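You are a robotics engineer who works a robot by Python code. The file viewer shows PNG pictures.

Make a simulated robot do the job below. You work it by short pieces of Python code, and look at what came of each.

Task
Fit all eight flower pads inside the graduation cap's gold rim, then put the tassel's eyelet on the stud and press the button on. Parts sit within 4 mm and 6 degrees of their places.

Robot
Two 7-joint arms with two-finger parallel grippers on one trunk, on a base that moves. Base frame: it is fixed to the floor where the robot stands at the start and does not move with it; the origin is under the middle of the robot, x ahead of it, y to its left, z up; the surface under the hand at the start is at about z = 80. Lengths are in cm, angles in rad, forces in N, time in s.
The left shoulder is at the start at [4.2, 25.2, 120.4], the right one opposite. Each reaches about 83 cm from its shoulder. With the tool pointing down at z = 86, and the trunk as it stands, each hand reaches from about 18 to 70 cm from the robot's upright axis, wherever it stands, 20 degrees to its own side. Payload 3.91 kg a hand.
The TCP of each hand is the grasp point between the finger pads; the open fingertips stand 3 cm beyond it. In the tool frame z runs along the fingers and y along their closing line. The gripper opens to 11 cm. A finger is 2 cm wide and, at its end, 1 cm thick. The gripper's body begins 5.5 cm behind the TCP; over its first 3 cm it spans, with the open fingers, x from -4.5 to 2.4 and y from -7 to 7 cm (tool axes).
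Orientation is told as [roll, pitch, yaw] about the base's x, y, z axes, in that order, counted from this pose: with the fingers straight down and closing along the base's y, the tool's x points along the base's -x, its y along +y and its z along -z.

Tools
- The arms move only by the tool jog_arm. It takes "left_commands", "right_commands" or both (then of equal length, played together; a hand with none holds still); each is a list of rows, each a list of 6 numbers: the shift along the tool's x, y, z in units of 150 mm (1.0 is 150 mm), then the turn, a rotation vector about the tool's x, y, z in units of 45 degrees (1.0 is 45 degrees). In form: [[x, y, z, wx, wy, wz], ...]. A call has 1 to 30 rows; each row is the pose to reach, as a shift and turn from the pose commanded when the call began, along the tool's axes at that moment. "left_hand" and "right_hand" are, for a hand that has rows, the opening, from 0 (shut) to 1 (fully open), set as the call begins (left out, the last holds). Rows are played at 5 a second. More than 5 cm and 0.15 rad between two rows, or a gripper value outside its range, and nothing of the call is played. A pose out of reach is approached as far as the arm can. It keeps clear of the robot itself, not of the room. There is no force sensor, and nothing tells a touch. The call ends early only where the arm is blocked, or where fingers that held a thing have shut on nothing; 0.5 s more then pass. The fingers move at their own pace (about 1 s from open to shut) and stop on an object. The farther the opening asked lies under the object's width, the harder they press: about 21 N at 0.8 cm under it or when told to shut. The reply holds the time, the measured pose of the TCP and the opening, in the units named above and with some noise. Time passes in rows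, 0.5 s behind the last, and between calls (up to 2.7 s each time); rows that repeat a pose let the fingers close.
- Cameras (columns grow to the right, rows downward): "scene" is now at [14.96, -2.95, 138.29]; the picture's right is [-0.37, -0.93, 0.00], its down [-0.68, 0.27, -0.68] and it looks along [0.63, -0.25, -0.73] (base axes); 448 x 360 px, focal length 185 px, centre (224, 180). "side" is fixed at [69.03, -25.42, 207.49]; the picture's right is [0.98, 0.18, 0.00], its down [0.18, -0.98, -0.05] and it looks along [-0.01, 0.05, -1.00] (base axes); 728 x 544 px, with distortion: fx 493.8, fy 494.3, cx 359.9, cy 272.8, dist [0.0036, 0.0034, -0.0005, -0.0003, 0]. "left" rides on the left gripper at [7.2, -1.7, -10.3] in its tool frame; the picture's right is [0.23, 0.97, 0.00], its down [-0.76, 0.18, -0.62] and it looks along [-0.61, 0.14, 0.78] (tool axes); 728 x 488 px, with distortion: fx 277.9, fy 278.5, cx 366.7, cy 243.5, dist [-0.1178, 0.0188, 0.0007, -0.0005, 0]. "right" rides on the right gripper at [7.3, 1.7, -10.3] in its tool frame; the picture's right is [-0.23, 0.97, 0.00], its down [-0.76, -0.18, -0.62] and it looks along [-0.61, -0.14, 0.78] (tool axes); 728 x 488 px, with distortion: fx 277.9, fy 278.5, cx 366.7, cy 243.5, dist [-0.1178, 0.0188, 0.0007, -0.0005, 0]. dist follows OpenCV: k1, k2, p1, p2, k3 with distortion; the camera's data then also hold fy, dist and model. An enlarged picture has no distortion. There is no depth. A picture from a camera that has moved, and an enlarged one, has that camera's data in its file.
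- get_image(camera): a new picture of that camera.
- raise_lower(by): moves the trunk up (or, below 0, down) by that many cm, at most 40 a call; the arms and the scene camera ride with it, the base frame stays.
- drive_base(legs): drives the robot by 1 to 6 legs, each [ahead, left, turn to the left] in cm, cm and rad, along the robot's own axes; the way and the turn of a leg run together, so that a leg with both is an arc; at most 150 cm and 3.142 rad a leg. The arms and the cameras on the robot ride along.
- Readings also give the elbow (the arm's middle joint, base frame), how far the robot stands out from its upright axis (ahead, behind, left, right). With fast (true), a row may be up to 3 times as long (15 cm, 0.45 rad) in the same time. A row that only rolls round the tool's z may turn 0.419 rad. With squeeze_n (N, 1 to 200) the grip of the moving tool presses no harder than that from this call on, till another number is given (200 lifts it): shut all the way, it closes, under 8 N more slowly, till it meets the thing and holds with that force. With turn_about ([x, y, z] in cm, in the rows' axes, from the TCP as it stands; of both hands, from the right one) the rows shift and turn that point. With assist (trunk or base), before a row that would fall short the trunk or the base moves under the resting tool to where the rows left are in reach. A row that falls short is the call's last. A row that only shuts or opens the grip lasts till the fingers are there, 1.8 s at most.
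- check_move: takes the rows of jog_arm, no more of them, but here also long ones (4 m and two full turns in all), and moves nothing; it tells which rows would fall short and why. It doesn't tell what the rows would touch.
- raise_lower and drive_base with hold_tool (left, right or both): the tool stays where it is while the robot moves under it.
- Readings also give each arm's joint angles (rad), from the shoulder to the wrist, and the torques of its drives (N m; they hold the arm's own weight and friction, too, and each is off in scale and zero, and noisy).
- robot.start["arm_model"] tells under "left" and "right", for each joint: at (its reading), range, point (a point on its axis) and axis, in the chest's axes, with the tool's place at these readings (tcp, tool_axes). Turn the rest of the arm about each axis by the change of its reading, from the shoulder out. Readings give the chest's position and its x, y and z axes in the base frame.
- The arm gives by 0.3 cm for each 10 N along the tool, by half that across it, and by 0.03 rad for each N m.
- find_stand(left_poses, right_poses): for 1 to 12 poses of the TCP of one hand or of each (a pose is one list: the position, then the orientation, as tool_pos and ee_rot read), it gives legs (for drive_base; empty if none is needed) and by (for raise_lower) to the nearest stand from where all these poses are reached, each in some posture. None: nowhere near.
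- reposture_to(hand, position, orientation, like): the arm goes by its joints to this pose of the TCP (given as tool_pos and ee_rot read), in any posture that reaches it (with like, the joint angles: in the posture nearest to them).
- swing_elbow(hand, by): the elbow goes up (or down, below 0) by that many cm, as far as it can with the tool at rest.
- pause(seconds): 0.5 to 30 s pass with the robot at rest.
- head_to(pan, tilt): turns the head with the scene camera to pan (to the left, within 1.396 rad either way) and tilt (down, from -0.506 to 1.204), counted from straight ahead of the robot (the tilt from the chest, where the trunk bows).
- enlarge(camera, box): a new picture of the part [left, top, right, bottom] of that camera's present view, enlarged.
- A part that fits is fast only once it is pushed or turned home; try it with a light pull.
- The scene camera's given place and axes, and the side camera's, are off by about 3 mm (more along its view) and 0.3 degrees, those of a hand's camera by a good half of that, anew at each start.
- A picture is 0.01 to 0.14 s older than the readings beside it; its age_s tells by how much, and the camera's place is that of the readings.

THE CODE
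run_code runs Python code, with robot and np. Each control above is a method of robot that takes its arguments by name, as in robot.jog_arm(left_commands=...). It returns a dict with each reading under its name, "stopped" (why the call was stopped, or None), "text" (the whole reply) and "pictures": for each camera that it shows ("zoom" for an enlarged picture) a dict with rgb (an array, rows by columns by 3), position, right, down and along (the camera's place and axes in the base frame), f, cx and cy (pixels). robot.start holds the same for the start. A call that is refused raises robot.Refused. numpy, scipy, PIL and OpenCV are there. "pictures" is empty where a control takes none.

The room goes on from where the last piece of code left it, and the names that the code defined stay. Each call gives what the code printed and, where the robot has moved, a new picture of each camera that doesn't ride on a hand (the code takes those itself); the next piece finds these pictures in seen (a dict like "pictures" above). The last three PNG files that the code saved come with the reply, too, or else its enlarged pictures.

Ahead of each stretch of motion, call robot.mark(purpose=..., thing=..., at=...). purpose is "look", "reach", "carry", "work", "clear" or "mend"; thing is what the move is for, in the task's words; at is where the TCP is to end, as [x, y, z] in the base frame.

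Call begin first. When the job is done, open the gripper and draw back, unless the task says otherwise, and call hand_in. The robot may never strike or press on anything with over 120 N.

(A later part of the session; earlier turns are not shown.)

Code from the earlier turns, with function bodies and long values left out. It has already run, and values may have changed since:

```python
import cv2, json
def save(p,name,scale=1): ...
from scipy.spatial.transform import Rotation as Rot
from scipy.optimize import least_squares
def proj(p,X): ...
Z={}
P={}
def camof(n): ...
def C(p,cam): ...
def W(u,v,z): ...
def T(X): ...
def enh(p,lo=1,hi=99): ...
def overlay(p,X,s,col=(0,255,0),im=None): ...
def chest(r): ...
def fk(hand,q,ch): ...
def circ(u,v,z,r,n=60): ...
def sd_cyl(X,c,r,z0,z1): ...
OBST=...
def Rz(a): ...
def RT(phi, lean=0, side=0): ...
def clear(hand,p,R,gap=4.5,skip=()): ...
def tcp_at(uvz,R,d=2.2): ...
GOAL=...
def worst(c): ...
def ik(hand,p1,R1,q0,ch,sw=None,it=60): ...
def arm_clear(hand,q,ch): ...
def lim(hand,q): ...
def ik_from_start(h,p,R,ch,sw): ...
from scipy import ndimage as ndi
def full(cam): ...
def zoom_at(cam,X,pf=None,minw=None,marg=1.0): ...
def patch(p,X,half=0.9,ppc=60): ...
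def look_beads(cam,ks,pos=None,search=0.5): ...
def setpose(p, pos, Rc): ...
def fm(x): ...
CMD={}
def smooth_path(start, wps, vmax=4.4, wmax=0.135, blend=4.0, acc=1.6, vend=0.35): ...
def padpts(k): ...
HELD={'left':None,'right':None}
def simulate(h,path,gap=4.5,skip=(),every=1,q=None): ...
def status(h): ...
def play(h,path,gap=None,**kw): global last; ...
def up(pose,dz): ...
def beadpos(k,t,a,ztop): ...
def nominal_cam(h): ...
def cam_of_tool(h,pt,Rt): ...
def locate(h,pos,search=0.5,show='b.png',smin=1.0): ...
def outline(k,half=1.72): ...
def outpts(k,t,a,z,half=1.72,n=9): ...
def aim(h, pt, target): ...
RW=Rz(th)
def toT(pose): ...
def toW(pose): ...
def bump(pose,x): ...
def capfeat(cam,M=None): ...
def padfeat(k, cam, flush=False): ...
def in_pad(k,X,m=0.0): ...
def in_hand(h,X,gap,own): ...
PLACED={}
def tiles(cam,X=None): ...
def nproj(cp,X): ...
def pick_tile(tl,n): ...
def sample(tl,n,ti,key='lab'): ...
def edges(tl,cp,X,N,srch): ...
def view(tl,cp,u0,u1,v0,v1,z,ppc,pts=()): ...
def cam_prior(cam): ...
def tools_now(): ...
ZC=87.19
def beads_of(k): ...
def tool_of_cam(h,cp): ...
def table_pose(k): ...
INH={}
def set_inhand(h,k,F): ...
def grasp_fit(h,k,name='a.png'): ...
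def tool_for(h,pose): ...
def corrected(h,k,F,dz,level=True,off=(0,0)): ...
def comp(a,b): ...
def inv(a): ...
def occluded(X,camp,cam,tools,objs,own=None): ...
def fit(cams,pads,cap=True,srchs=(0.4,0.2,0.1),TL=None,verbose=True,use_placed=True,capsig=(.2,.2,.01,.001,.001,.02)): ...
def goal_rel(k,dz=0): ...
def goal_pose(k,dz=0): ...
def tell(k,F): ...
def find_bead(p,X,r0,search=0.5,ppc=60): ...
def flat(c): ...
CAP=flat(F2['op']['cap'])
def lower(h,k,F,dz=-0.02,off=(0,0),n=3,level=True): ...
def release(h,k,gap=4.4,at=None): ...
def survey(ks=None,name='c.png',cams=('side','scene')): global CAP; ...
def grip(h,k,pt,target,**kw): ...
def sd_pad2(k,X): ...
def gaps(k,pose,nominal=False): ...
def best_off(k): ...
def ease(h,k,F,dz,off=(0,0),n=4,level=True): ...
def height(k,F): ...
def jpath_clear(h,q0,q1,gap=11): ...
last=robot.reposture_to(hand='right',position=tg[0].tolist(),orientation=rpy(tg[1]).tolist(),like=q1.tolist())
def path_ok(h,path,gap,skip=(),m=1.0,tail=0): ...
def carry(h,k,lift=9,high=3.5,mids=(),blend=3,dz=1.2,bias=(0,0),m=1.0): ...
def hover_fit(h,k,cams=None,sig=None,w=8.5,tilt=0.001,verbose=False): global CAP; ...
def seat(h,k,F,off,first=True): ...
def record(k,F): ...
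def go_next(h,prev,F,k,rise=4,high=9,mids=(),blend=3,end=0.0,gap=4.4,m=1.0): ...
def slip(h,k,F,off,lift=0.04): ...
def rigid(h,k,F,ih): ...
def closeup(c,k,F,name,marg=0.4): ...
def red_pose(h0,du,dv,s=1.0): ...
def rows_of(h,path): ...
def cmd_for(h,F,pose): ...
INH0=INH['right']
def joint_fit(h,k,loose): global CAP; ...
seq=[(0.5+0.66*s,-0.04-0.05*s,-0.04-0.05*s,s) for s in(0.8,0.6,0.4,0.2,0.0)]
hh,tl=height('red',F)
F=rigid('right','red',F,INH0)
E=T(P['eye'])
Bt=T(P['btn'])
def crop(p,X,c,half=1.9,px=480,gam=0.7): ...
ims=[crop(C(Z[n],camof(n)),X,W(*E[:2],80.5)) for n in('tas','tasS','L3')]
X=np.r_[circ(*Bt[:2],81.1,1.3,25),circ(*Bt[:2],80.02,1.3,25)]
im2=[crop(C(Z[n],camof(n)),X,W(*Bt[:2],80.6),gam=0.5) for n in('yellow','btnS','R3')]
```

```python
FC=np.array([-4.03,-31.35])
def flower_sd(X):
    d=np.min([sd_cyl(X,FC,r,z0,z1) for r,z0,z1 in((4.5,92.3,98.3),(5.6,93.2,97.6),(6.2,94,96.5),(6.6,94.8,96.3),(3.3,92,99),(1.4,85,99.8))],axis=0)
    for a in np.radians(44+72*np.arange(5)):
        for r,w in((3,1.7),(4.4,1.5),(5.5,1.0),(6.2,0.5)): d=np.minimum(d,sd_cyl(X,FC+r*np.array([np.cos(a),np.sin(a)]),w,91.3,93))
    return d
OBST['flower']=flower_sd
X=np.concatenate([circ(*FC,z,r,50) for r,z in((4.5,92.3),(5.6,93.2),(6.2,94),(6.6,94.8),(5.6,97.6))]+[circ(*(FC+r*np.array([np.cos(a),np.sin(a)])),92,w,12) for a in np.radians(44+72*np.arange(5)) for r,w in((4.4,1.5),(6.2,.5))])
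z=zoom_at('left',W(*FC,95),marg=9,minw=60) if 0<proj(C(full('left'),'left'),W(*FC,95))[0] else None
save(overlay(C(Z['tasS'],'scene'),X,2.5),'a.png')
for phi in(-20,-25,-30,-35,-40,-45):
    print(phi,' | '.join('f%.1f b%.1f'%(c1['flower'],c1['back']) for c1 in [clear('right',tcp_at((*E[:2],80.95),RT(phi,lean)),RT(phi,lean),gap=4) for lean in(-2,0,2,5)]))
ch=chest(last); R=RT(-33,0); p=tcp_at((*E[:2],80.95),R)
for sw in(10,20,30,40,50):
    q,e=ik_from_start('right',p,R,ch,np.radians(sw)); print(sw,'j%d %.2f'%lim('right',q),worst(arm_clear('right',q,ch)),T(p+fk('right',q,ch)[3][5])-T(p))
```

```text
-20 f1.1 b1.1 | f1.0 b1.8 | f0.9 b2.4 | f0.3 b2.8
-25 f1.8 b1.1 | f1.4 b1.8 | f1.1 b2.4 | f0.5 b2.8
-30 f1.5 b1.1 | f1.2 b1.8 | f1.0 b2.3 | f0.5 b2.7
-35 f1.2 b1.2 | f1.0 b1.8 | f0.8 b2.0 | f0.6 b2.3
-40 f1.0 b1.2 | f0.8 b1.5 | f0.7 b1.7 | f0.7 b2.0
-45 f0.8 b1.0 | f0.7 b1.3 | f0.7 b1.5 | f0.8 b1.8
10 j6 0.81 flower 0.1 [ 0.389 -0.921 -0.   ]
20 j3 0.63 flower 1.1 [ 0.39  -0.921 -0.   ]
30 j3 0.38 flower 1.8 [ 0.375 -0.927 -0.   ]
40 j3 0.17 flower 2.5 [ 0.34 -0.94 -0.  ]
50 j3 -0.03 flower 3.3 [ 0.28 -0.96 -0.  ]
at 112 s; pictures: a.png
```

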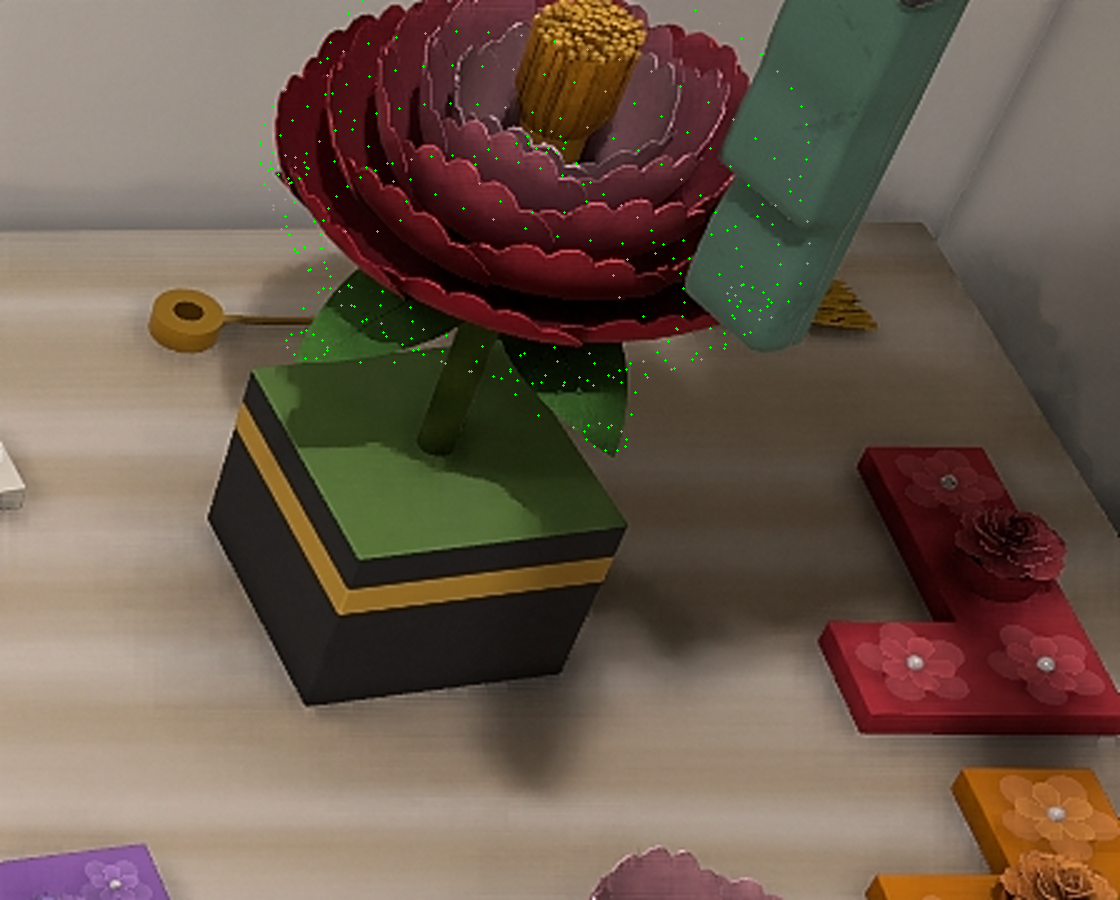

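```python
def eye_pose(phi,lean,uv=None,z0=80.02,clr=0.13,ahead=0.0,side=0):
    # lowest fingertip corner clr above the eyelet's underside, 'ahead' cm from its centre toward the wrist's side
    R=RT(phi,lean,side); uv=E[:2] if uv is None else uv; cor=np.array([np.sign(lean)*1.0,0,3.0]); hdir=-R[:,2]*[1,1,0]; hdir/=np.linalg.norm(hdir)
    return W(*uv,z0+clr)+ahead*hdir-R@cor,R
for phi,lean in[(90,-20),(95,-20),(90,-25),(95,-25),(100,-25),(95,-30),(100,-30),(105,-30),(100,-35),(-85,20),(-85,25),(-80,25)]:
    p,R=eye_pose(phi,lean,ahead=0.4); c1=clear('right',p,R,4); row=[]
    for sw in(15,25,35,45):
        q,e=ik_from_start('right',p,R,ch,np.radians(sw)); row.append('j%d %.2f '%lim('right',q)+worst(arm_clear('right',q,ch)))
    print(phi,lean,'f%.1f b%.1f c%.1f r%.1f'%(c1['flower'],c1['back'],c1['cap'],c1['roses']),' | '.join(row))
```

```text
90 -20 f1.0 b1.4 c9.6 r11.8 j6 0.67 flower 1.0 | j3 0.48 flower 2.2 | j3 0.27 flower 3.1 | j3 0.08 flower 4.0
95 -20 f0.9 b1.4 c9.4 r11.7 j6 0.69 flower 1.0 | j3 0.48 flower 2.0 | j3 0.26 flower 3.0 | j3 0.07 flower 3.9
90 -25 f1.2 b1.4 c8.5 r10.3 j6 0.61 flower 1.2 | j3 0.48 flower 2.3 | j3 0.27 flower 3.4 | j3 0.08 flower 4.3
95 -25 f0.9 b1.5 c8.4 r10.4 j6 0.63 flower 1.1 | j3 0.47 flower 2.1 | j3 0.26 flower 3.2 | j3 0.07 flower 4.1
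100 -25 f0.7 b1.6 c8.4 r10.6 j6 0.66 flower 0.7 | j3 0.47 flower 2.0 | j3 0.26 flower 3.0 | j3 0.06 flower 4.0
95 -30 f1.3 b1.5 c7.5 r8.7 j6 0.57 flower 1.2 | j3 0.47 flower 2.3 | j3 0.27 flower 3.3 | j3 0.08 flower 4.3
100 -30 f0.8 b1.7 c7.4 r9.0 j6 0.60 flower 0.8 | j3 0.47 flower 2.1 | j3 0.26 flower 3.1 | j3 0.07 flower 4.1
105 -30 f0.5 b2.0 c7.5 r9.3 j6 0.63 flower 0.8 | j3 0.46 flower 1.8 | j3 0.25 flower 2.8 | j3 0.06 flower 3.8
100 -35 f1.5 b1.9 c6.6 r7.3 j6 0.54 flower 0.9 | j3 0.46 flower 2.1 | j3 0.26 flower 3.3 | j3 0.08 flower 4.2
-85 20 f0.9 b1.4 c4.4 r5.8 j6 0.69 flower 1.0 | j3 0.48 flower 2.0 | j3 0.26 flower 3.0 | j3 0.07 flower 3.9
-85 25 f0.9 b1.5 c2.9 r4.8 j6 0.63 flower 1.1 | j3 0.47 flower 2.1 | j3 0.26 flower 3.2 | j3 0.07 flower 4.1
-80 25 f0.7 b1.6 c2.9 r4.8 j6 0.66 flower 0.7 | j3 0.47 flower 2.0 | j3 0.26 flower 3.0 | j3 0.06 flower 4.0
at 112 s; pictures: none, as the robot has not moved
```

```python
HELD['right']=None; c=CMD['right']
ek=eye_pose(95,-35,ahead=0.12); eh=(ek[0]-1.6*ek[1][:,2],ek[1])
def back(pose,d): return (pose[0]-d*pose[1][:,2],pose[1])
mid=(back(ek,16)[0]+RW@[-1.5,0,0],ek[1]); print(T(ek[0]),T(mid[0]))
pathA=smooth_path(c,[up(c,4.5),mid,back(ek,9),eh],blend=3)
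q=simulate('right',pathA,4.0,every=2)
ep=eye_pose(117,-35,uv=(0.1,0.1),z0=87.85,ahead=0.12)
for sw in(10,20,30):
    q,e=ik_from_start('right',*up(ep,3),ch,np.radians(sw)); print(sw,'j%d %.2f'%lim('right',q),q,worst(clear('right',*ep,4.0,('cap',))))
```

```text
[  7.455 -27.143  83.181] [  5.155 -18.001  96.287]
0 [ 5.4  8.8 91.5] sw 11 j2 0.68 | hand roses 0.4 | arm back 6.9 |  
2 [ 5.4  4.8 95.1] sw 12 j6 0.66 | hand roses 2.8 | arm back 6.7 |  
4 [ 5.3 -3.  95.5] sw 17 j6 0.53 | hand back 3.1 | arm back 6.8 |  
6 [  5.2 -10.9  95.9] sw 21 j6 0.44 | hand back 3.6 | arm back 7.3 |  
8 [  5.6 -18.7  95. ] sw 26 j3 0.42 | hand back 3.5 | arm back 8.0 |  
10 [  7.1 -23.2  88.8] sw 29 j3 0.36 | hand back 1.9 | arm back 6.9 |  
12 [  7.3 -25.8  85.2] sw 31 j3 0.34 | hand back 1.7 | arm flower 5.0 |  
13 [  7.4 -26.2  84.5] sw 31 j3 0.34 | hand back 1.7 | arm flower 4.3 |  
every row is in reach
10 j6 0.18 [ 1.869  0.267 -1.858  1.783  1.181 -1.827 -0.504] roses 1.1
20 j6 0.31 [ 1.995  0.221 -2.004  1.783  1.294 -1.695 -0.457] roses 1.1
30 j3 0.42 [ 2.112  0.158 -2.141  1.783  1.399 -1.558 -0.426] roses 1.1
at 112 s; pictures: scene, side
```

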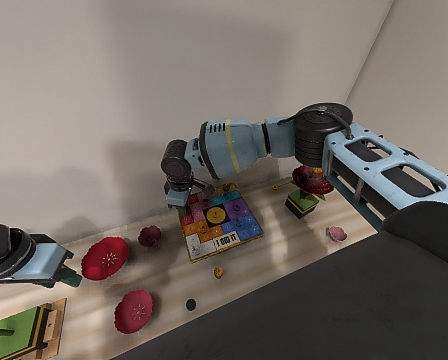

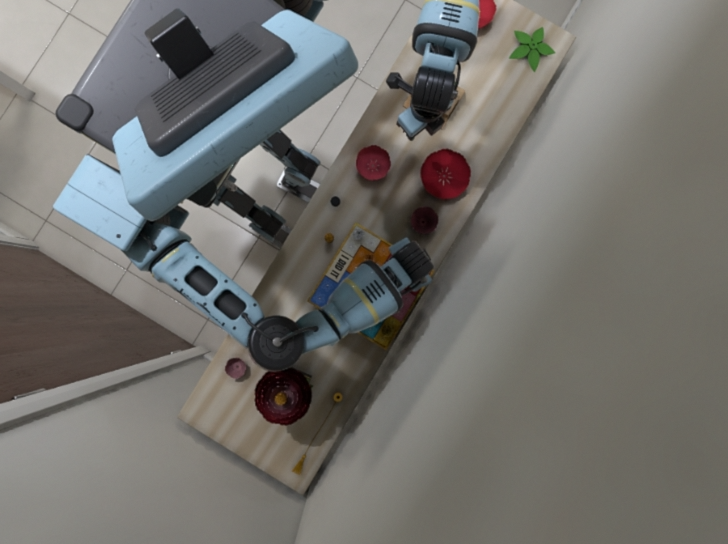

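```python
release('right','red flower pad',gap=4.0)
robot.mark(purpose='reach',thing="tassel's eyelet",at=ek[0].tolist()); play('right',pathA)
ch=chest(last); q,e=ik('right',*ek,np.array(last['right_joint angles']),ch); print(worst(arm_clear('right',q,ch)),clear('right',*ek,4.0))
pf,pt,Rt=nominal_cam('right'); save(pf,'a.png',1.5)
def survey2():
    global CAP
    ks=list(PLACED); F=fit(['side','scene'],{k:(comp(CAP,PLACED[k]),[.1,.1,.2,.03,.03,.02],True) for k in ks},srchs=(0.35,0.15),verbose=False); CAP=flat(F['op']['cap'])
    print('cap',CAP[0],np.degrees(Rot.from_matrix(F['op']['cap'][1]).as_rotvec()))
    for k in ks: print([g[0][:2]+g[2][-2:] for g in F['G'] if g[1]==k],end=''); tell(k,F)
    save(view(F['TL']['side'],F['cp']['side'],-12,12,-12,12,ZC,42),'c.png'); return F
Fs=survey2()
```

```text
right t 112.3 stopped None at [ 5.306  8.829 90.42 ] err [-0.122 -0.003  0.042] [ 0.005 -0.002 -0.005] gap 3.99 
   q [1.852, 0.276, -1.834, 1.447, 1.546, -1.196, 0.12] sw 11 elbow [ -9.5 -19.2 117.9] tau [19.77, 1.03, 6.93, -0.5, -0.18, 0.05, -0.13] chest [34.14, 5.72, 120.99]
right t 115.5 stopped None at [  7.392 -26.163  84.58 ] err [0.017 0.066 0.088] [-0.001  0.001  0.   ] gap 3.99 
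   q [1.855, 0.639, -2.159, 1.405, 1.168, -1.391, -0.714] sw 28 elbow [-14.1 -30.7 117.7] tau [18.63, 1.0, 5.03, -0.92, -0.64, -0.39, -0.13] chest [34.12, 5.74, 121.13]
flower 2.7 {'back': 1.5703586658040507, 'rwall': 25.665170034847044, 'flower': 1.7362136804599897, 'pot': 3.2391579847171883, 'cap': 6.716445028079704, 'rod': 59.4060375440569, 'bowl1': 41.03727637837233, 'bowl2': 41.7865071553802, 'bowl3': 31.587288945683998, 'bowl4': 18.627874739001577, 'stamen': 27.319663363817444, 'roses': 7.126094671123705}
cap [0.093 0.091 0.   ] [ 0.011  0.15  -0.405]
['sib1', 'sib2', 'sib3', 'sib4', 'scb1', 'scb2', 'scb3', 'scb4']  pink offset [-0.012 -0.027 -0.009] yaw 0.46 corners [-0.052 -0.066] [0.034 0.02 ] bottom above floor -0.03 0.02
['sib1', 'sib2', 'scb1', 'scb2']  cyan offset [ 0.006  0.03  -0.003] yaw -0.07 corners [0.002 0.029] [0.015 0.034] bottom above floor -0.02 0.01
['sib1', 'sib2', 'sib3', 'sib4', 'scb1', 'scb2', 'scb3', 'scb4']  blue offset [-0.045 -0.074 -0.035] yaw 0.00 corners [-0.045 -0.075] [-0.044 -0.075] bottom above floor -0.05 -0.02
['sib1', 'sib2', 'sib3', 'sib4', 'scb1', 'scb2', 'scb3', 'scb4']  purple offset [-0.095  0.045 -0.017] yaw 0.12 corners [-0.103  0.041] [-0.089  0.055] bottom above floor -0.03 -0.0
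['sib1', 'sib2', 'scb1', 'scb2']  white offset [-0.084  0.071 -0.075] yaw -0.08 corners [-0.091  0.065] [-0.081  0.075] bottom above floor -0.09 -0.07
['sib1', 'scb1', 'scb2']  yellow offset [ 0.032  0.061 -0.015] yaw 0.76 corners [-0.013  0.036] [0.082 0.083] bottom above floor -0.03 -0.0
['sib1', 'sib2', 'sib3', 'sib4', 'scb1', 'scb2', 'scb4']  orange offset [-0.019 -0.035 -0.026] yaw 0.11 corners [-0.027 -0.042] [-0.007 -0.029] bottom above floor -0.03 -0.02
['sib1', 'sib2', 'sib3', 'scb1', 'scb2', 'scb3']  red offset [-0.039  0.075 -0.008] yaw 0.04 corners [-0.038  0.076] [-0.033  0.083] bottom above floor -0.04 0.02
at 116 s; pictures: scene, side, a.png, c.png
```

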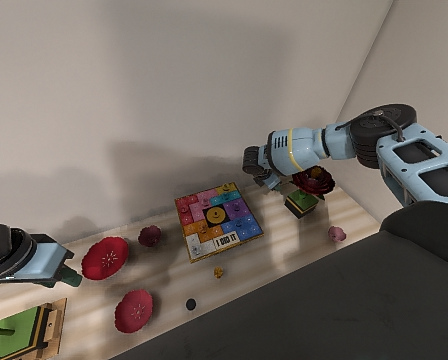

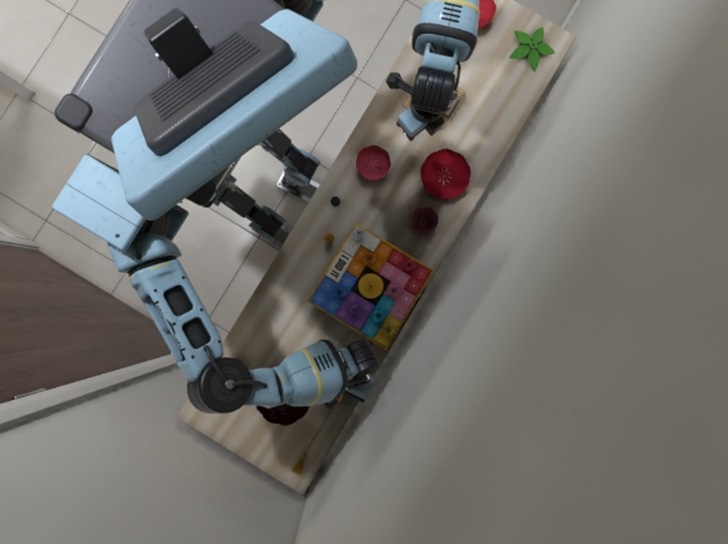

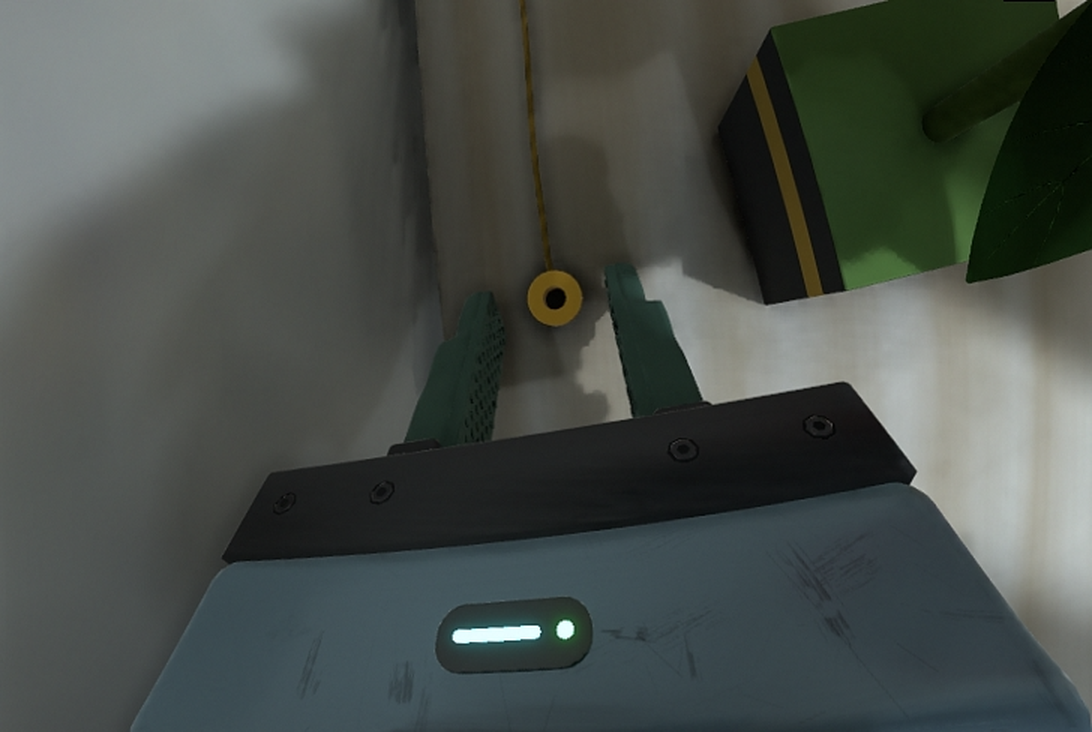

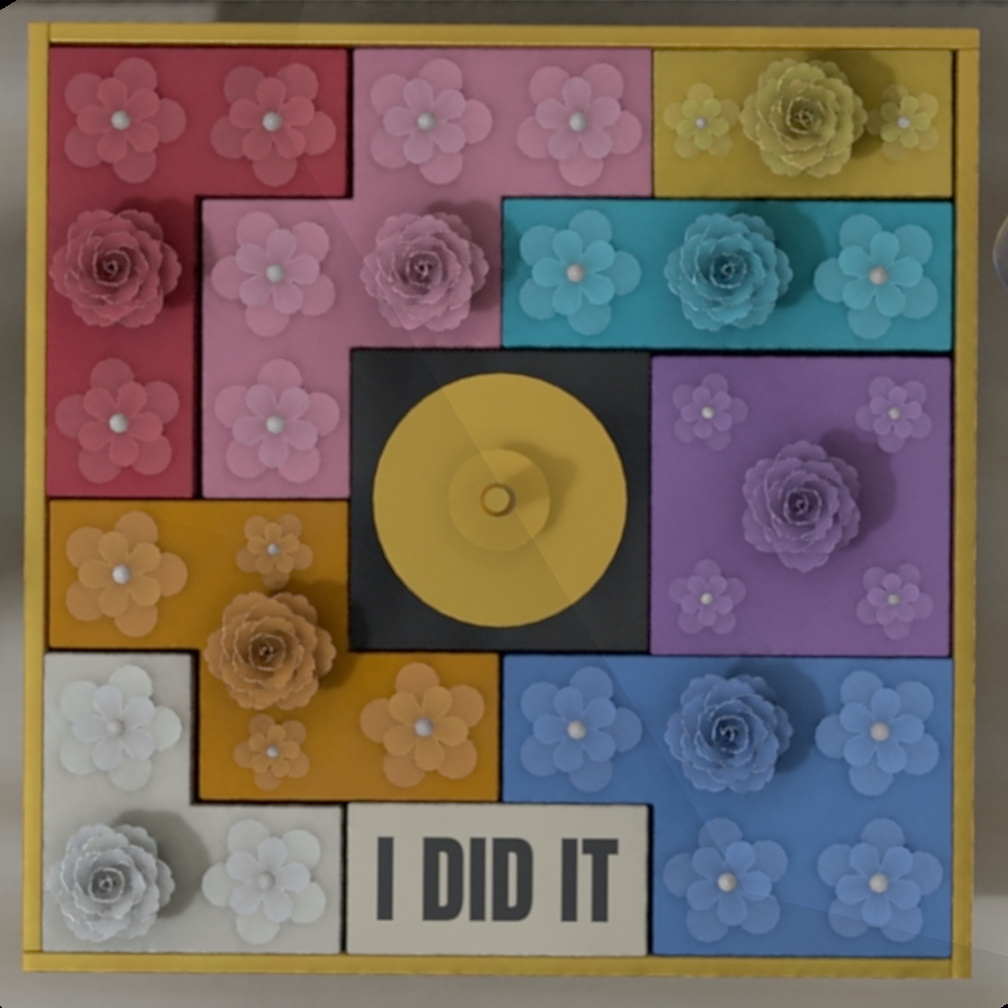

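```python
for k in list(PLACED): record(k,Fs)
def prep(z): z['lab']=ndi.gaussian_filter(cv2.cvtColor(np.ascontiguousarray(z['rgb']).astype(np.float32)/255,cv2.COLOR_RGB2Lab),(0.7,0.7,0)); return z
def ringT(c,r,n=36,R=np.eye(3)): a=np.linspace(0,2*np.pi,n,endpoint=False); N=np.c_[np.cos(a),np.sin(a),0*a]@R.T; return c+r*N,N
def fit_circle(z,cp,c,r,srchs=(0.35,0.12)):
    c=np.array(c,float)
    for s in srchs:
        X,N=ringT(c,r,48); ok,a,nn=edges([z],cp,X,N,s); d=np.c_[a,np.ones(len(a))]@cp[1].T; Y=(cp[0]+d*((c[2]-cp[0][2])/d[:,2])[:,None])[ok]
        f=least_squares(lambda x:np.linalg.norm(Y[:,:2]-x[:2],axis=1)-x[2],np.r_[c[:2],r],loss='cauchy',f_scale=0.02); c[:2]=f.x[:2]; r=f.x[2]
    return c,r,float(np.median(np.abs(f.fun)))
cp=cam_prior('right')[0]; z=prep(zoom_at('right',W(*E),marg=1.6)); c,r,e=fit_circle(z,cp,E,1.1); print(c-E,r,e)
save(overlay(setpose(z,*cp),np.r_[ringT(c,r)[0],ringT(c,.45,12)[0]],1.5),'a.png'); Eseen=c
tp=toT((pt,Rt)); X=np.array([[x,y,3.0] for x in(-1,1) for y in(-2,2,3)])@tp[1].T+tp[0]; print(X)
zs=zoom_at('scene',W(*np.r_[X,[E]].T),marg=1.2,minw=25); save(overlay(setpose(zs,*Fs['cp']['scene']),np.r_[X,ringT(E,1.1)[0]],2.5),'b.png')
```

```text
[ 0.082 -0.056  0.   ] 1.1000241876022614 0.0012129581220708952
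[[  9.477 -26.98   81.551]
 [  5.492 -27.332  81.558]
 [  4.496 -27.42   81.559]
 [  9.623 -28.61   82.699]
 [  5.639 -28.963  82.706]
 [  4.643 -29.051  82.708]]
at 116 s; pictures: a.png, b.png
```

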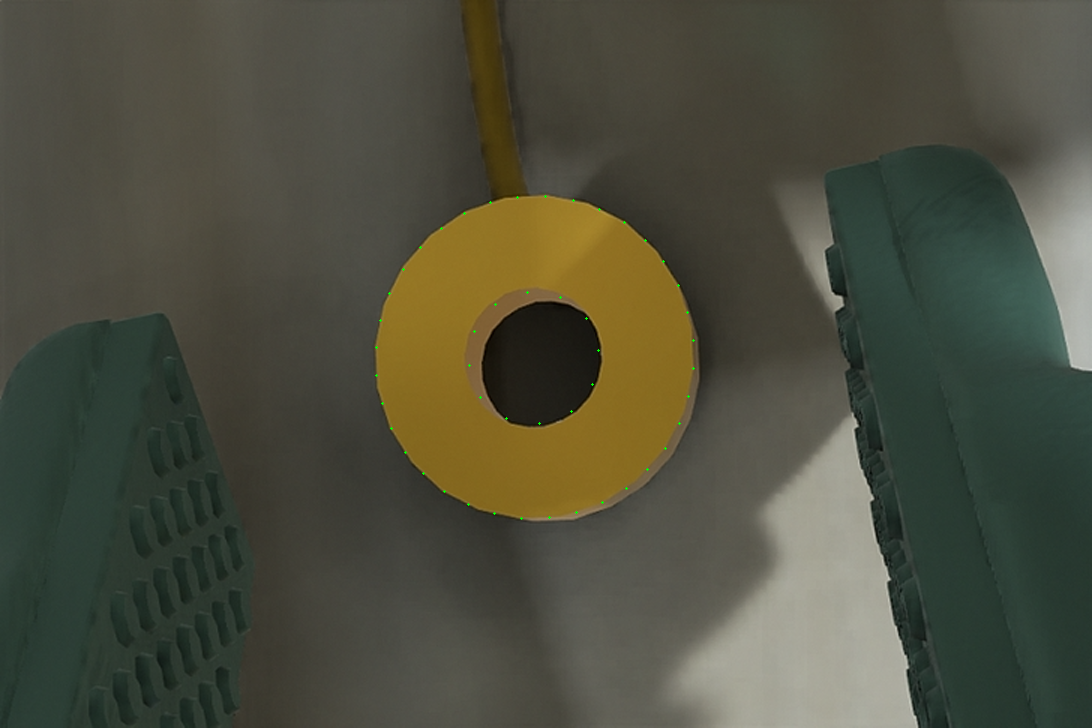

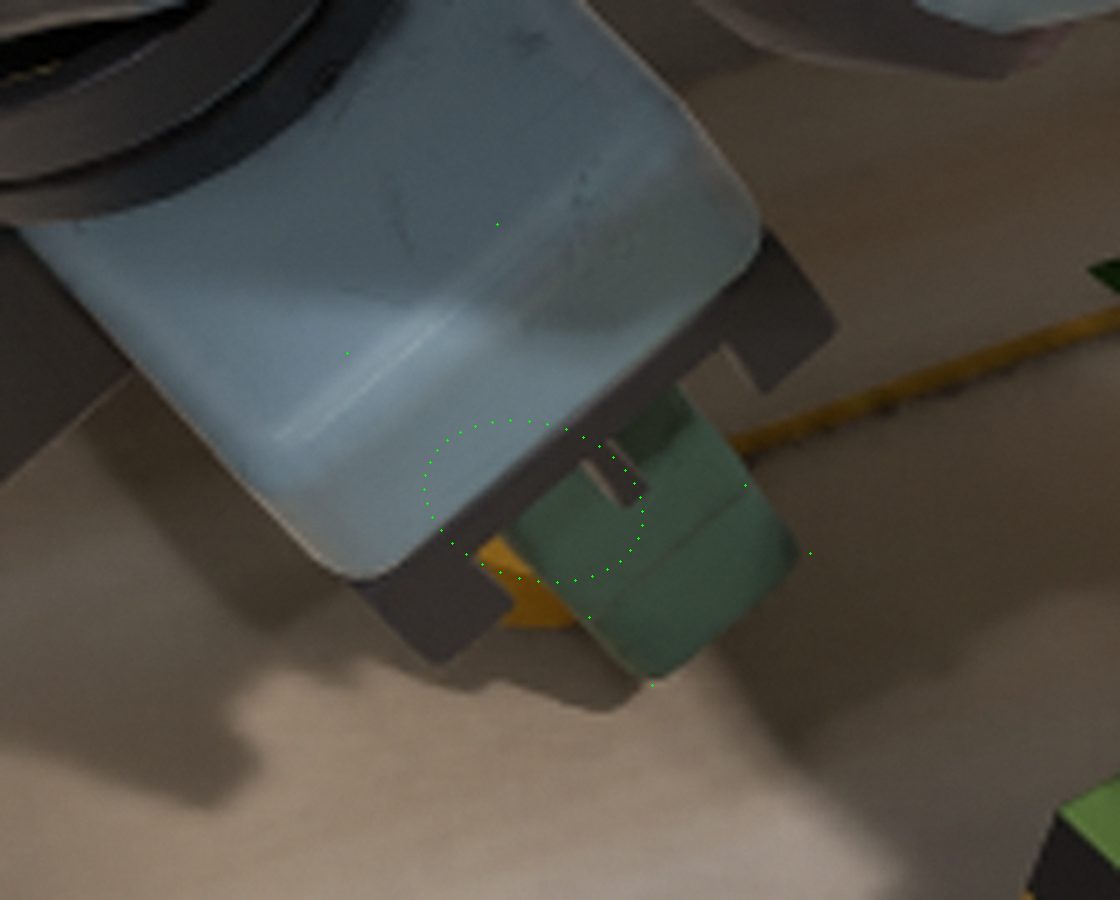

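```python
tg=eye_pose(95,-35,uv=Eseen[:2],ahead=0.12,clr=0.1); t=aim('right',pt,tg)
play('right',smooth_path(CMD['right'],[t],acc=0.8)); play('right',[CMD['right']],gap=1.3,squeeze_n=15)
pf,pt,Rt=nominal_cam('right'); tp=toT((pt,Rt)); cp=cam_prior('right')[0]; z=prep(zoom_at('right',W(*E),marg=1.6)); c,r,e=fit_circle(z,cp,Eseen,1.1); print(c-E,r,e)
save(overlay(setpose(z,*cp),np.r_[ringT(c,r)[0],ringT(c,.48,12)[0]],1.5),'a.png')
print(np.array([[x,y,3.0] for x in(-1,1) for y in(-1.1,1.1)])@tp[1].T+tp[0]-c)
c=cp[0]+(c-cp[0])*1.1/r; INH['right']=comp(inv(tp),(c,np.eye(3))); print(c,INH['right'][0])
zs=zoom_at('scene',W(*E),marg=2.5,minw=25); save(zs,'b.png',2)
```

```text
right t 116.6 stopped None at [  7.431 -27.07   83.08 ] err [-0.07   0.103  0.022] [ 0.    -0.002  0.001] gap 3.99 
   q [1.824, 0.639, -2.161, 1.368, 1.154, -1.36, -0.724] sw 28 elbow [-14.2 -30.2 116.4] tau [19.65, 2.17, 5.03, -1.27, -0.67, -0.39, -0.04] chest [34.14, 5.74, 121.13]
right t 117.7 stopped None at [  7.421 -27.073  83.08 ] err [-0.079  0.1    0.022] [ 0.    -0.002  0.002] gap 2.12 
   q [1.824, 0.639, -2.161, 1.368, 1.152, -1.358, -0.724] sw 28 elbow [-14.2 -30.2 116.4] tau [19.11, 1.19, 4.79, -1.38, -0.57, -0.47, -0.18] chest [34.13, 5.75, 121.13]
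[-0.04 -0.07  0.  ] 1.091752856163106 0.002190229269844912
[[ 1.077  0.358 -0.755]
 [-1.115  0.163 -0.755]
 [ 1.222 -1.275  0.39 ]
 [-0.969 -1.47   0.39 ]]
[  7.517 -28.238  80.674] [-0.413 -0.009  2.629]
at 118 s; pictures: scene, side, a.png, b.png
```

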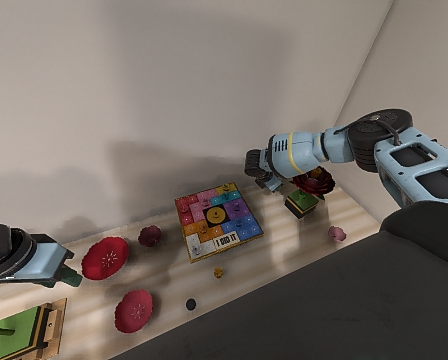

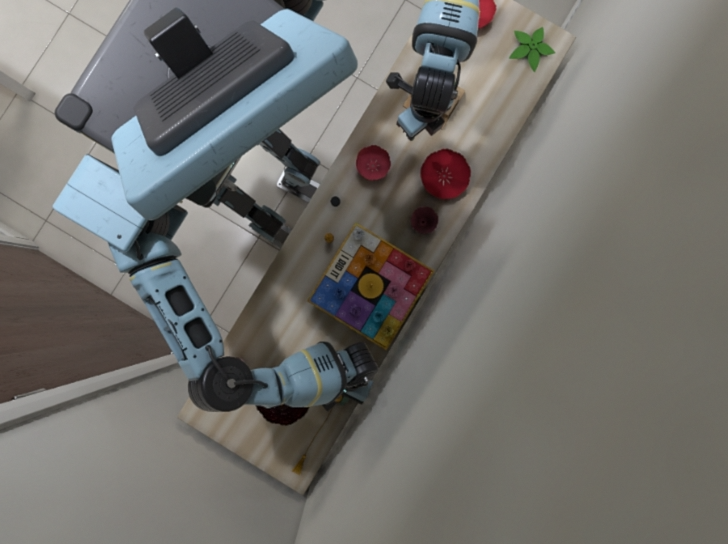

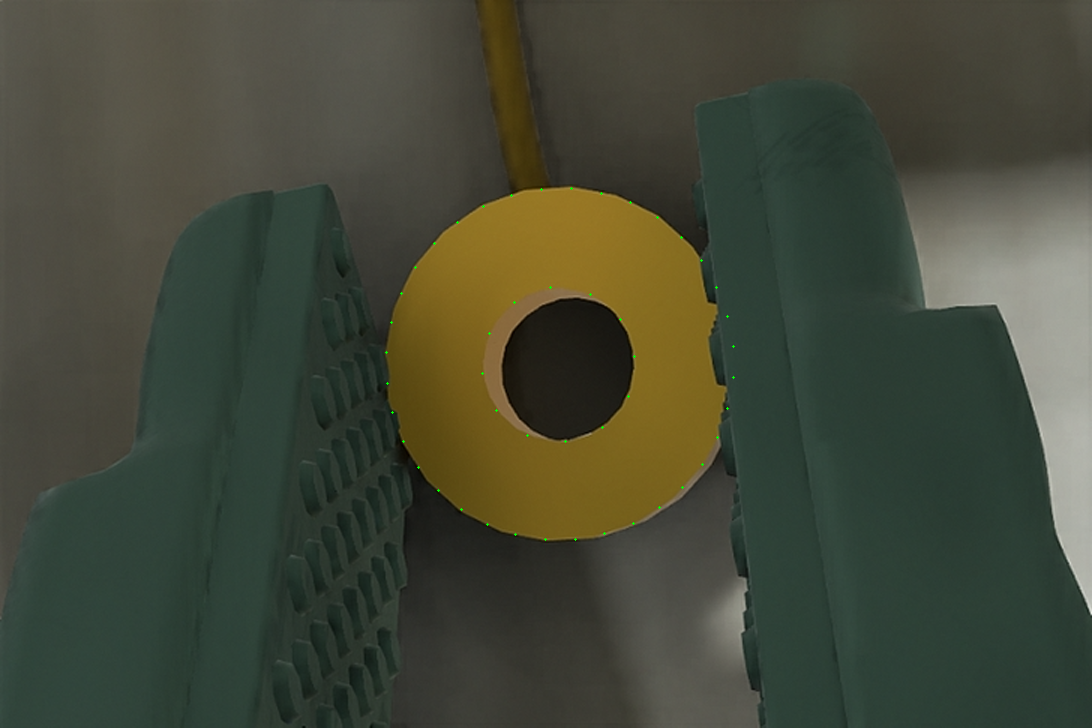

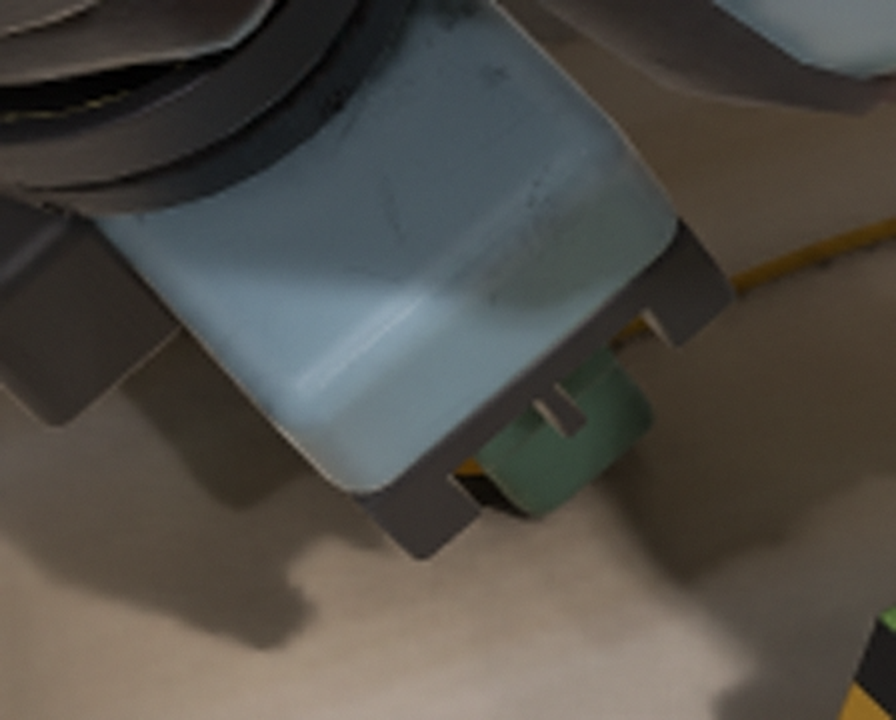

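```python
def eye_at(u,v,z,yaw): return tool_for('right',(np.array([u,v,z]),Rz(np.radians(yaw))))
X,_=ringT(np.array([0,0,-0.8]),1.1,12); HELD['right']=X@INH['right'][1].T+INH['right'][0]
su,sv=CAP[0][:2]; c=CMD['right']; hv=eye_at(su,sv,90.65,20)
path=smooth_path(c,[eye_at(6.6,-21,90.6,0),eye_at(3.6,-12.5,92,12),eye_at(su,sv,92,20),hv],blend=1.5,vmax=2.8,acc=0.9)
if path_ok('right',path,2.2,tail=4,m=1.0):
    robot.mark(purpose='carry',thing="tassel's eyelet",at=eye_at(su,sv,88.65,20)[0].tolist()); play('right',path)
    save(full('right'),'a.png',1.5)
else: simulate('right',path,2.2)
```

```text
rows 16 hand back 1.6 arm flower 3.2 held roses 1.8 j6 0.30 sw 19 every row is in reach
right t 121.3 stopped None at [-0.202  1.068 93.04 ] err [ 0.208 -0.076 -0.002] [-0.     0.001 -0.002] gap 2.12 
   q [1.958, 0.209, -2.0, 1.749, 1.288, -1.7, -0.436] sw 19 elbow [ -9.3 -17.  121.2] tau [17.63, 1.35, 5.49, -0.34, -0.52, -0.46, -0.1] chest [34.12, 5.74, 121.14]
at 122 s; pictures: scene, side, a.png
```

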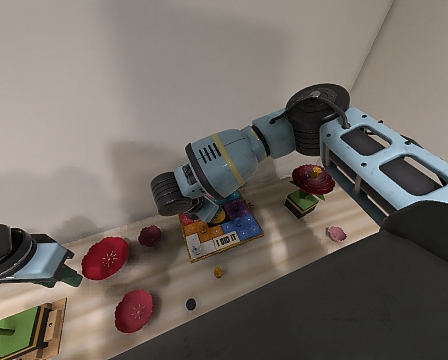

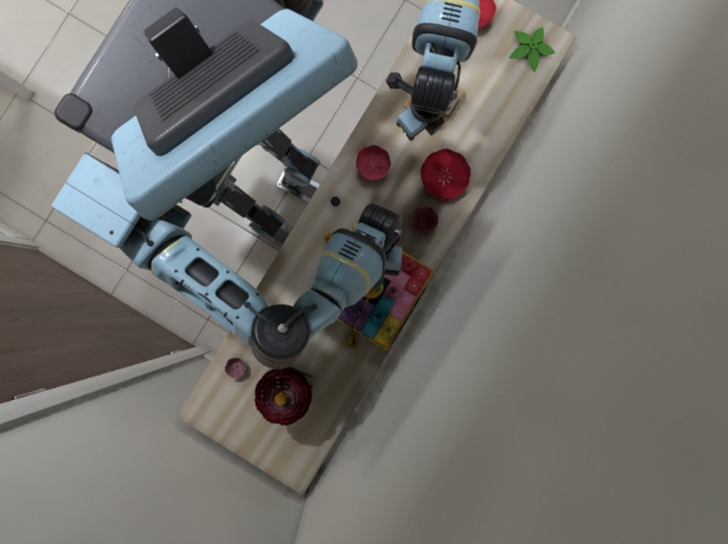

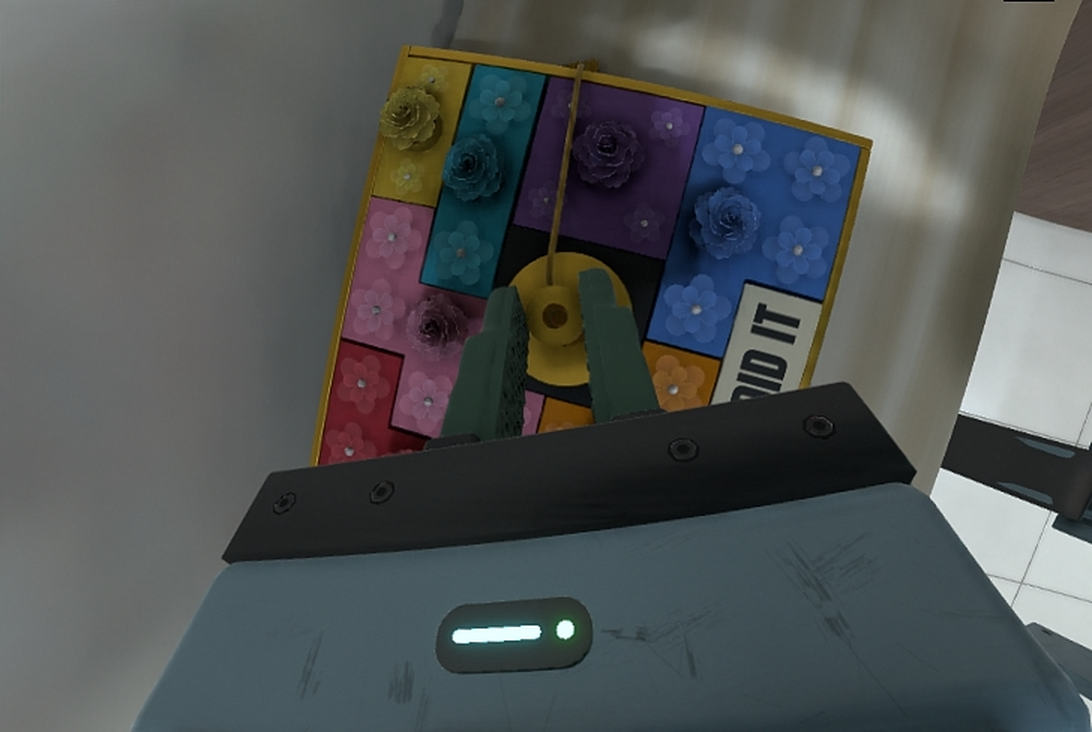

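```python
def eye_fit():
    global CAP
    F=fit(['right','scene','side'],{},srchs=(0.3,0.15),capsig=(.1,.1,.008,.001,.001,.01),verbose=False); CAP=flat(F['op']['cap']); cp=F['cp']['right']; tp=tool_of_cam('right',cp)
    e=comp(tp,INH['right']); z=prep(zoom_at('right',W(*e[0]),marg=1.3,minw=60)); c,r,res=fit_circle(z,cp,e[0],0.48,(0.12,0.06)); c2,r2,res2=fit_circle(z,cp,e[0],1.1,(0.1,0.05))
    stud=np.r_[CAP[0][:2],89.4]; print('cap',CAP[0],np.degrees(Rot.from_matrix(CAP[1]).as_rotvec()[2]),'tool vs cmd',tp[0]-T(CMD['right'][0]),'\nrigid',e[0]-stud,'normal',e[1][:2,2],'hole',c-stud,r,res,'outer',c2-stud,r2,res2)
    z=setpose(z,*cp); z['rgb']=enh(z,0.5,99.5); im=overlay(z,np.r_[ringT(e[0],1.1)[0],ringT(e[0],.48,18)[0]],1.5); im=overlay(z,ringT(e[0]-0.8*e[1][:,2],.48,18)[0],1.5,(255,0,0),im); im=overlay(z,np.r_[ringT(stud,.27,14)[0],ringT(stud-[0,0,.2],.4,14)[0]],1.5,(0,0,255),im); save(im,'a.png')
    F['eye']=e; return F
F=eye_fit(); save(zoom_at('scene',W(0,0,89),marg=3,minw=25),'b.png',2)
```

```text
cap [0.088 0.087 0.   ] -0.40477201869863444 tool vs cmd [ 0.054 -0.012  0.122] 
rigid [ 0.049 -0.008  1.37 ] normal [ 0.003 -0.001] hole [ 0.049 -0.012  1.37 ] 0.46551979414032296 0.0023566175815638857 outer [0.059 0.    1.37 ] 1.0927441246935756 0.01033992418610441
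at 122 s; pictures: a.png, b.png
```

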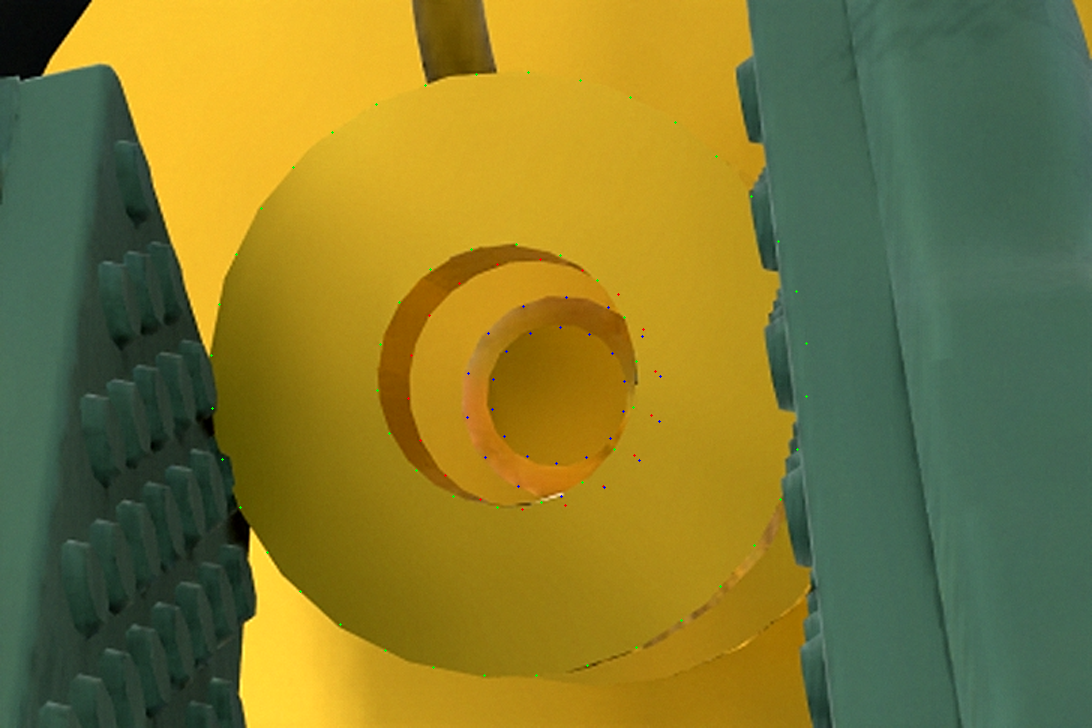

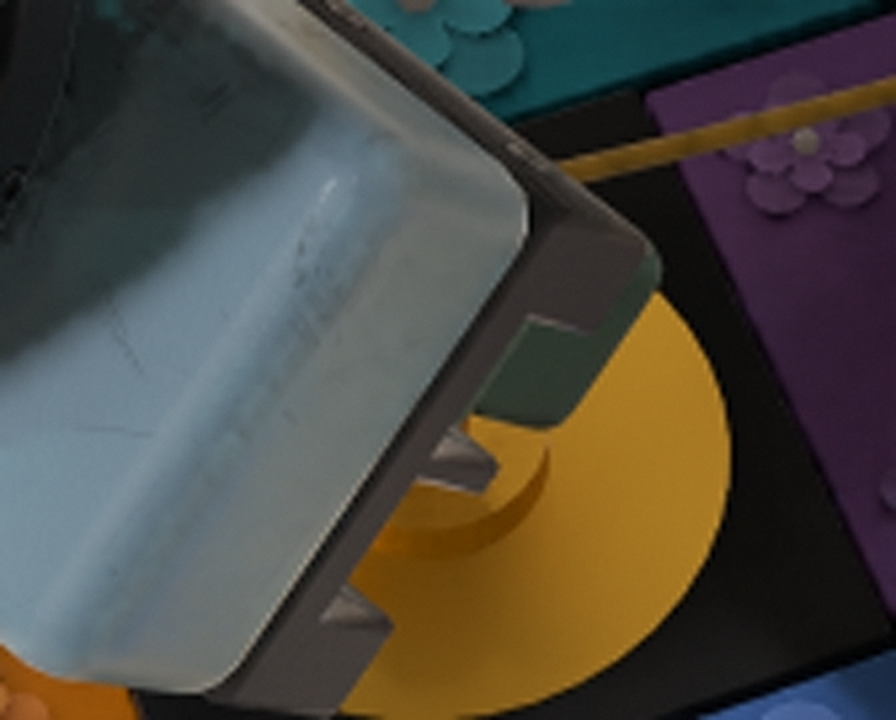

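```python
def eye_down(F,ztop,n):
    e=F['eye'][0]; d=np.r_[CAP[0][:2]-e[:2],0]; c=CMD['right']; dz=ztop-e[2]
    play('right',[(c[0]+RW@d+[0,0,dz*s],c[1]) for s in np.linspace(0,1,n+1)[1:]])
eye_down(F,89.85,4); F=eye_fit()
```

```text
right t 123.7 stopped None at [-0.349  1.033 92.13 ] err [ 0.11  -0.119  0.009] [ 0.003  0.001 -0.002] gap 2.12 
   q [1.96, 0.201, -2.023, 1.745, 1.286, -1.679, -0.424] sw 20 elbow [ -8.8 -16.7 121. ] tau [17.84, 0.74, 5.6, -0.84, -0.47, -0.52, -0.07] chest [34.27, 5.59, 120.94]
cap [0.085 0.089 0.   ] -0.41477016295158353 tool vs cmd [-0.009  0.005  0.097] 
rigid [-0.061  0.016  0.425] normal [ 0.003 -0.001] hole [-0.061  0.015  0.425] 0.4668965067091015 0.0011191154655706692 outer [-0.054  0.018  0.425] 1.0945111274349666 0.006253163344339896
at 124 s; pictures: scene, side, a.png
```

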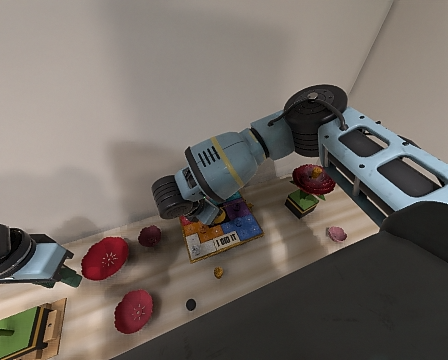

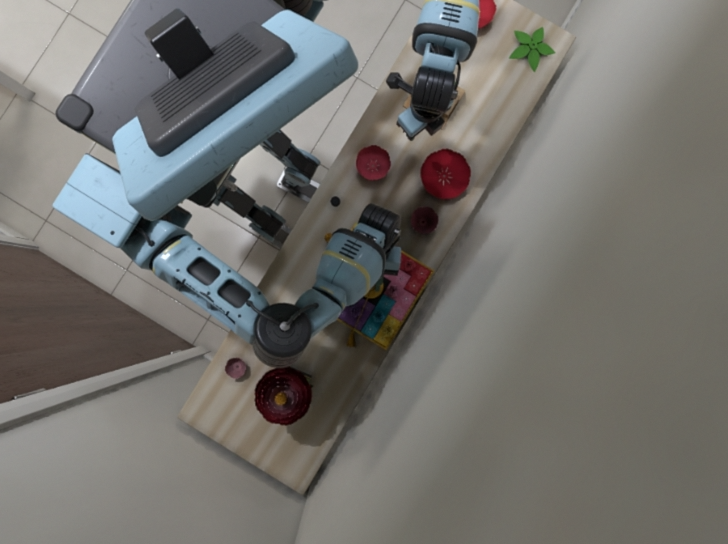

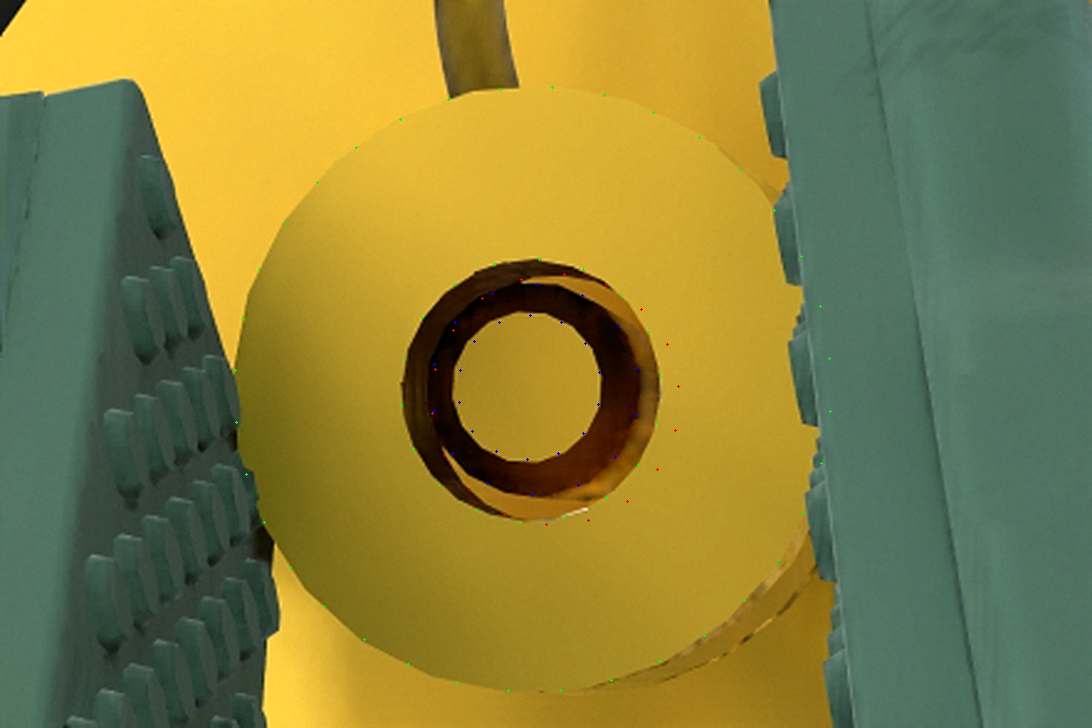

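```python
import inspect
F=eye_fit()
e=F['eye'][0]
robot.mark(purpose='carry',thing="tassel's eyelet",at=(CMD['right'][0]+RW@np.r_[CAP[0][:2]-e[:2],88.68-e[2]]).tolist())
eye_down(F,88.68,4)
F=eye_fit()
```

```text
cap [0.087 0.089 0.   ] -0.42398177599087483 tool vs cmd [-0.007  0.006  0.097] 
rigid [-0.061  0.016  0.424] normal [ 0.003 -0.001] hole [-0.061  0.015  0.424] 0.4668301567563576 0.00106270953183768 outer [-0.052  0.019  0.424] 1.0940042695702328 0.006507632407929842
right t 125.5 stopped None at [-0.377  0.968 90.91 ] err [ 0.021 -0.167 -0.067] [-0.     0.001 -0.002] gap 2.12 
   q [1.937, 0.195, -2.035, 1.733, 1.269, -1.669, -0.419] sw 20 elbow [ -9.  -16.7 120.2] tau [18.61, 0.82, 5.75, -0.18, -0.44, -0.47, -0.13] chest [34.28, 5.59, 120.94]
cap [0.087 0.088 0.   ] -0.4086098646223703 tool vs cmd [-0.084 -0.015  0.15 ] 
rigid [-0.078 -0.02  -0.666] normal [ 0.003 -0.001] hole [-0.083 -0.019 -0.666] 0.4647717172549768 0.0033273737738755416 outer [-0.07  -0.012 -0.666] 1.0977253117070638 0.008454762405547989
at 126 s; pictures: scene, side, a.png
```

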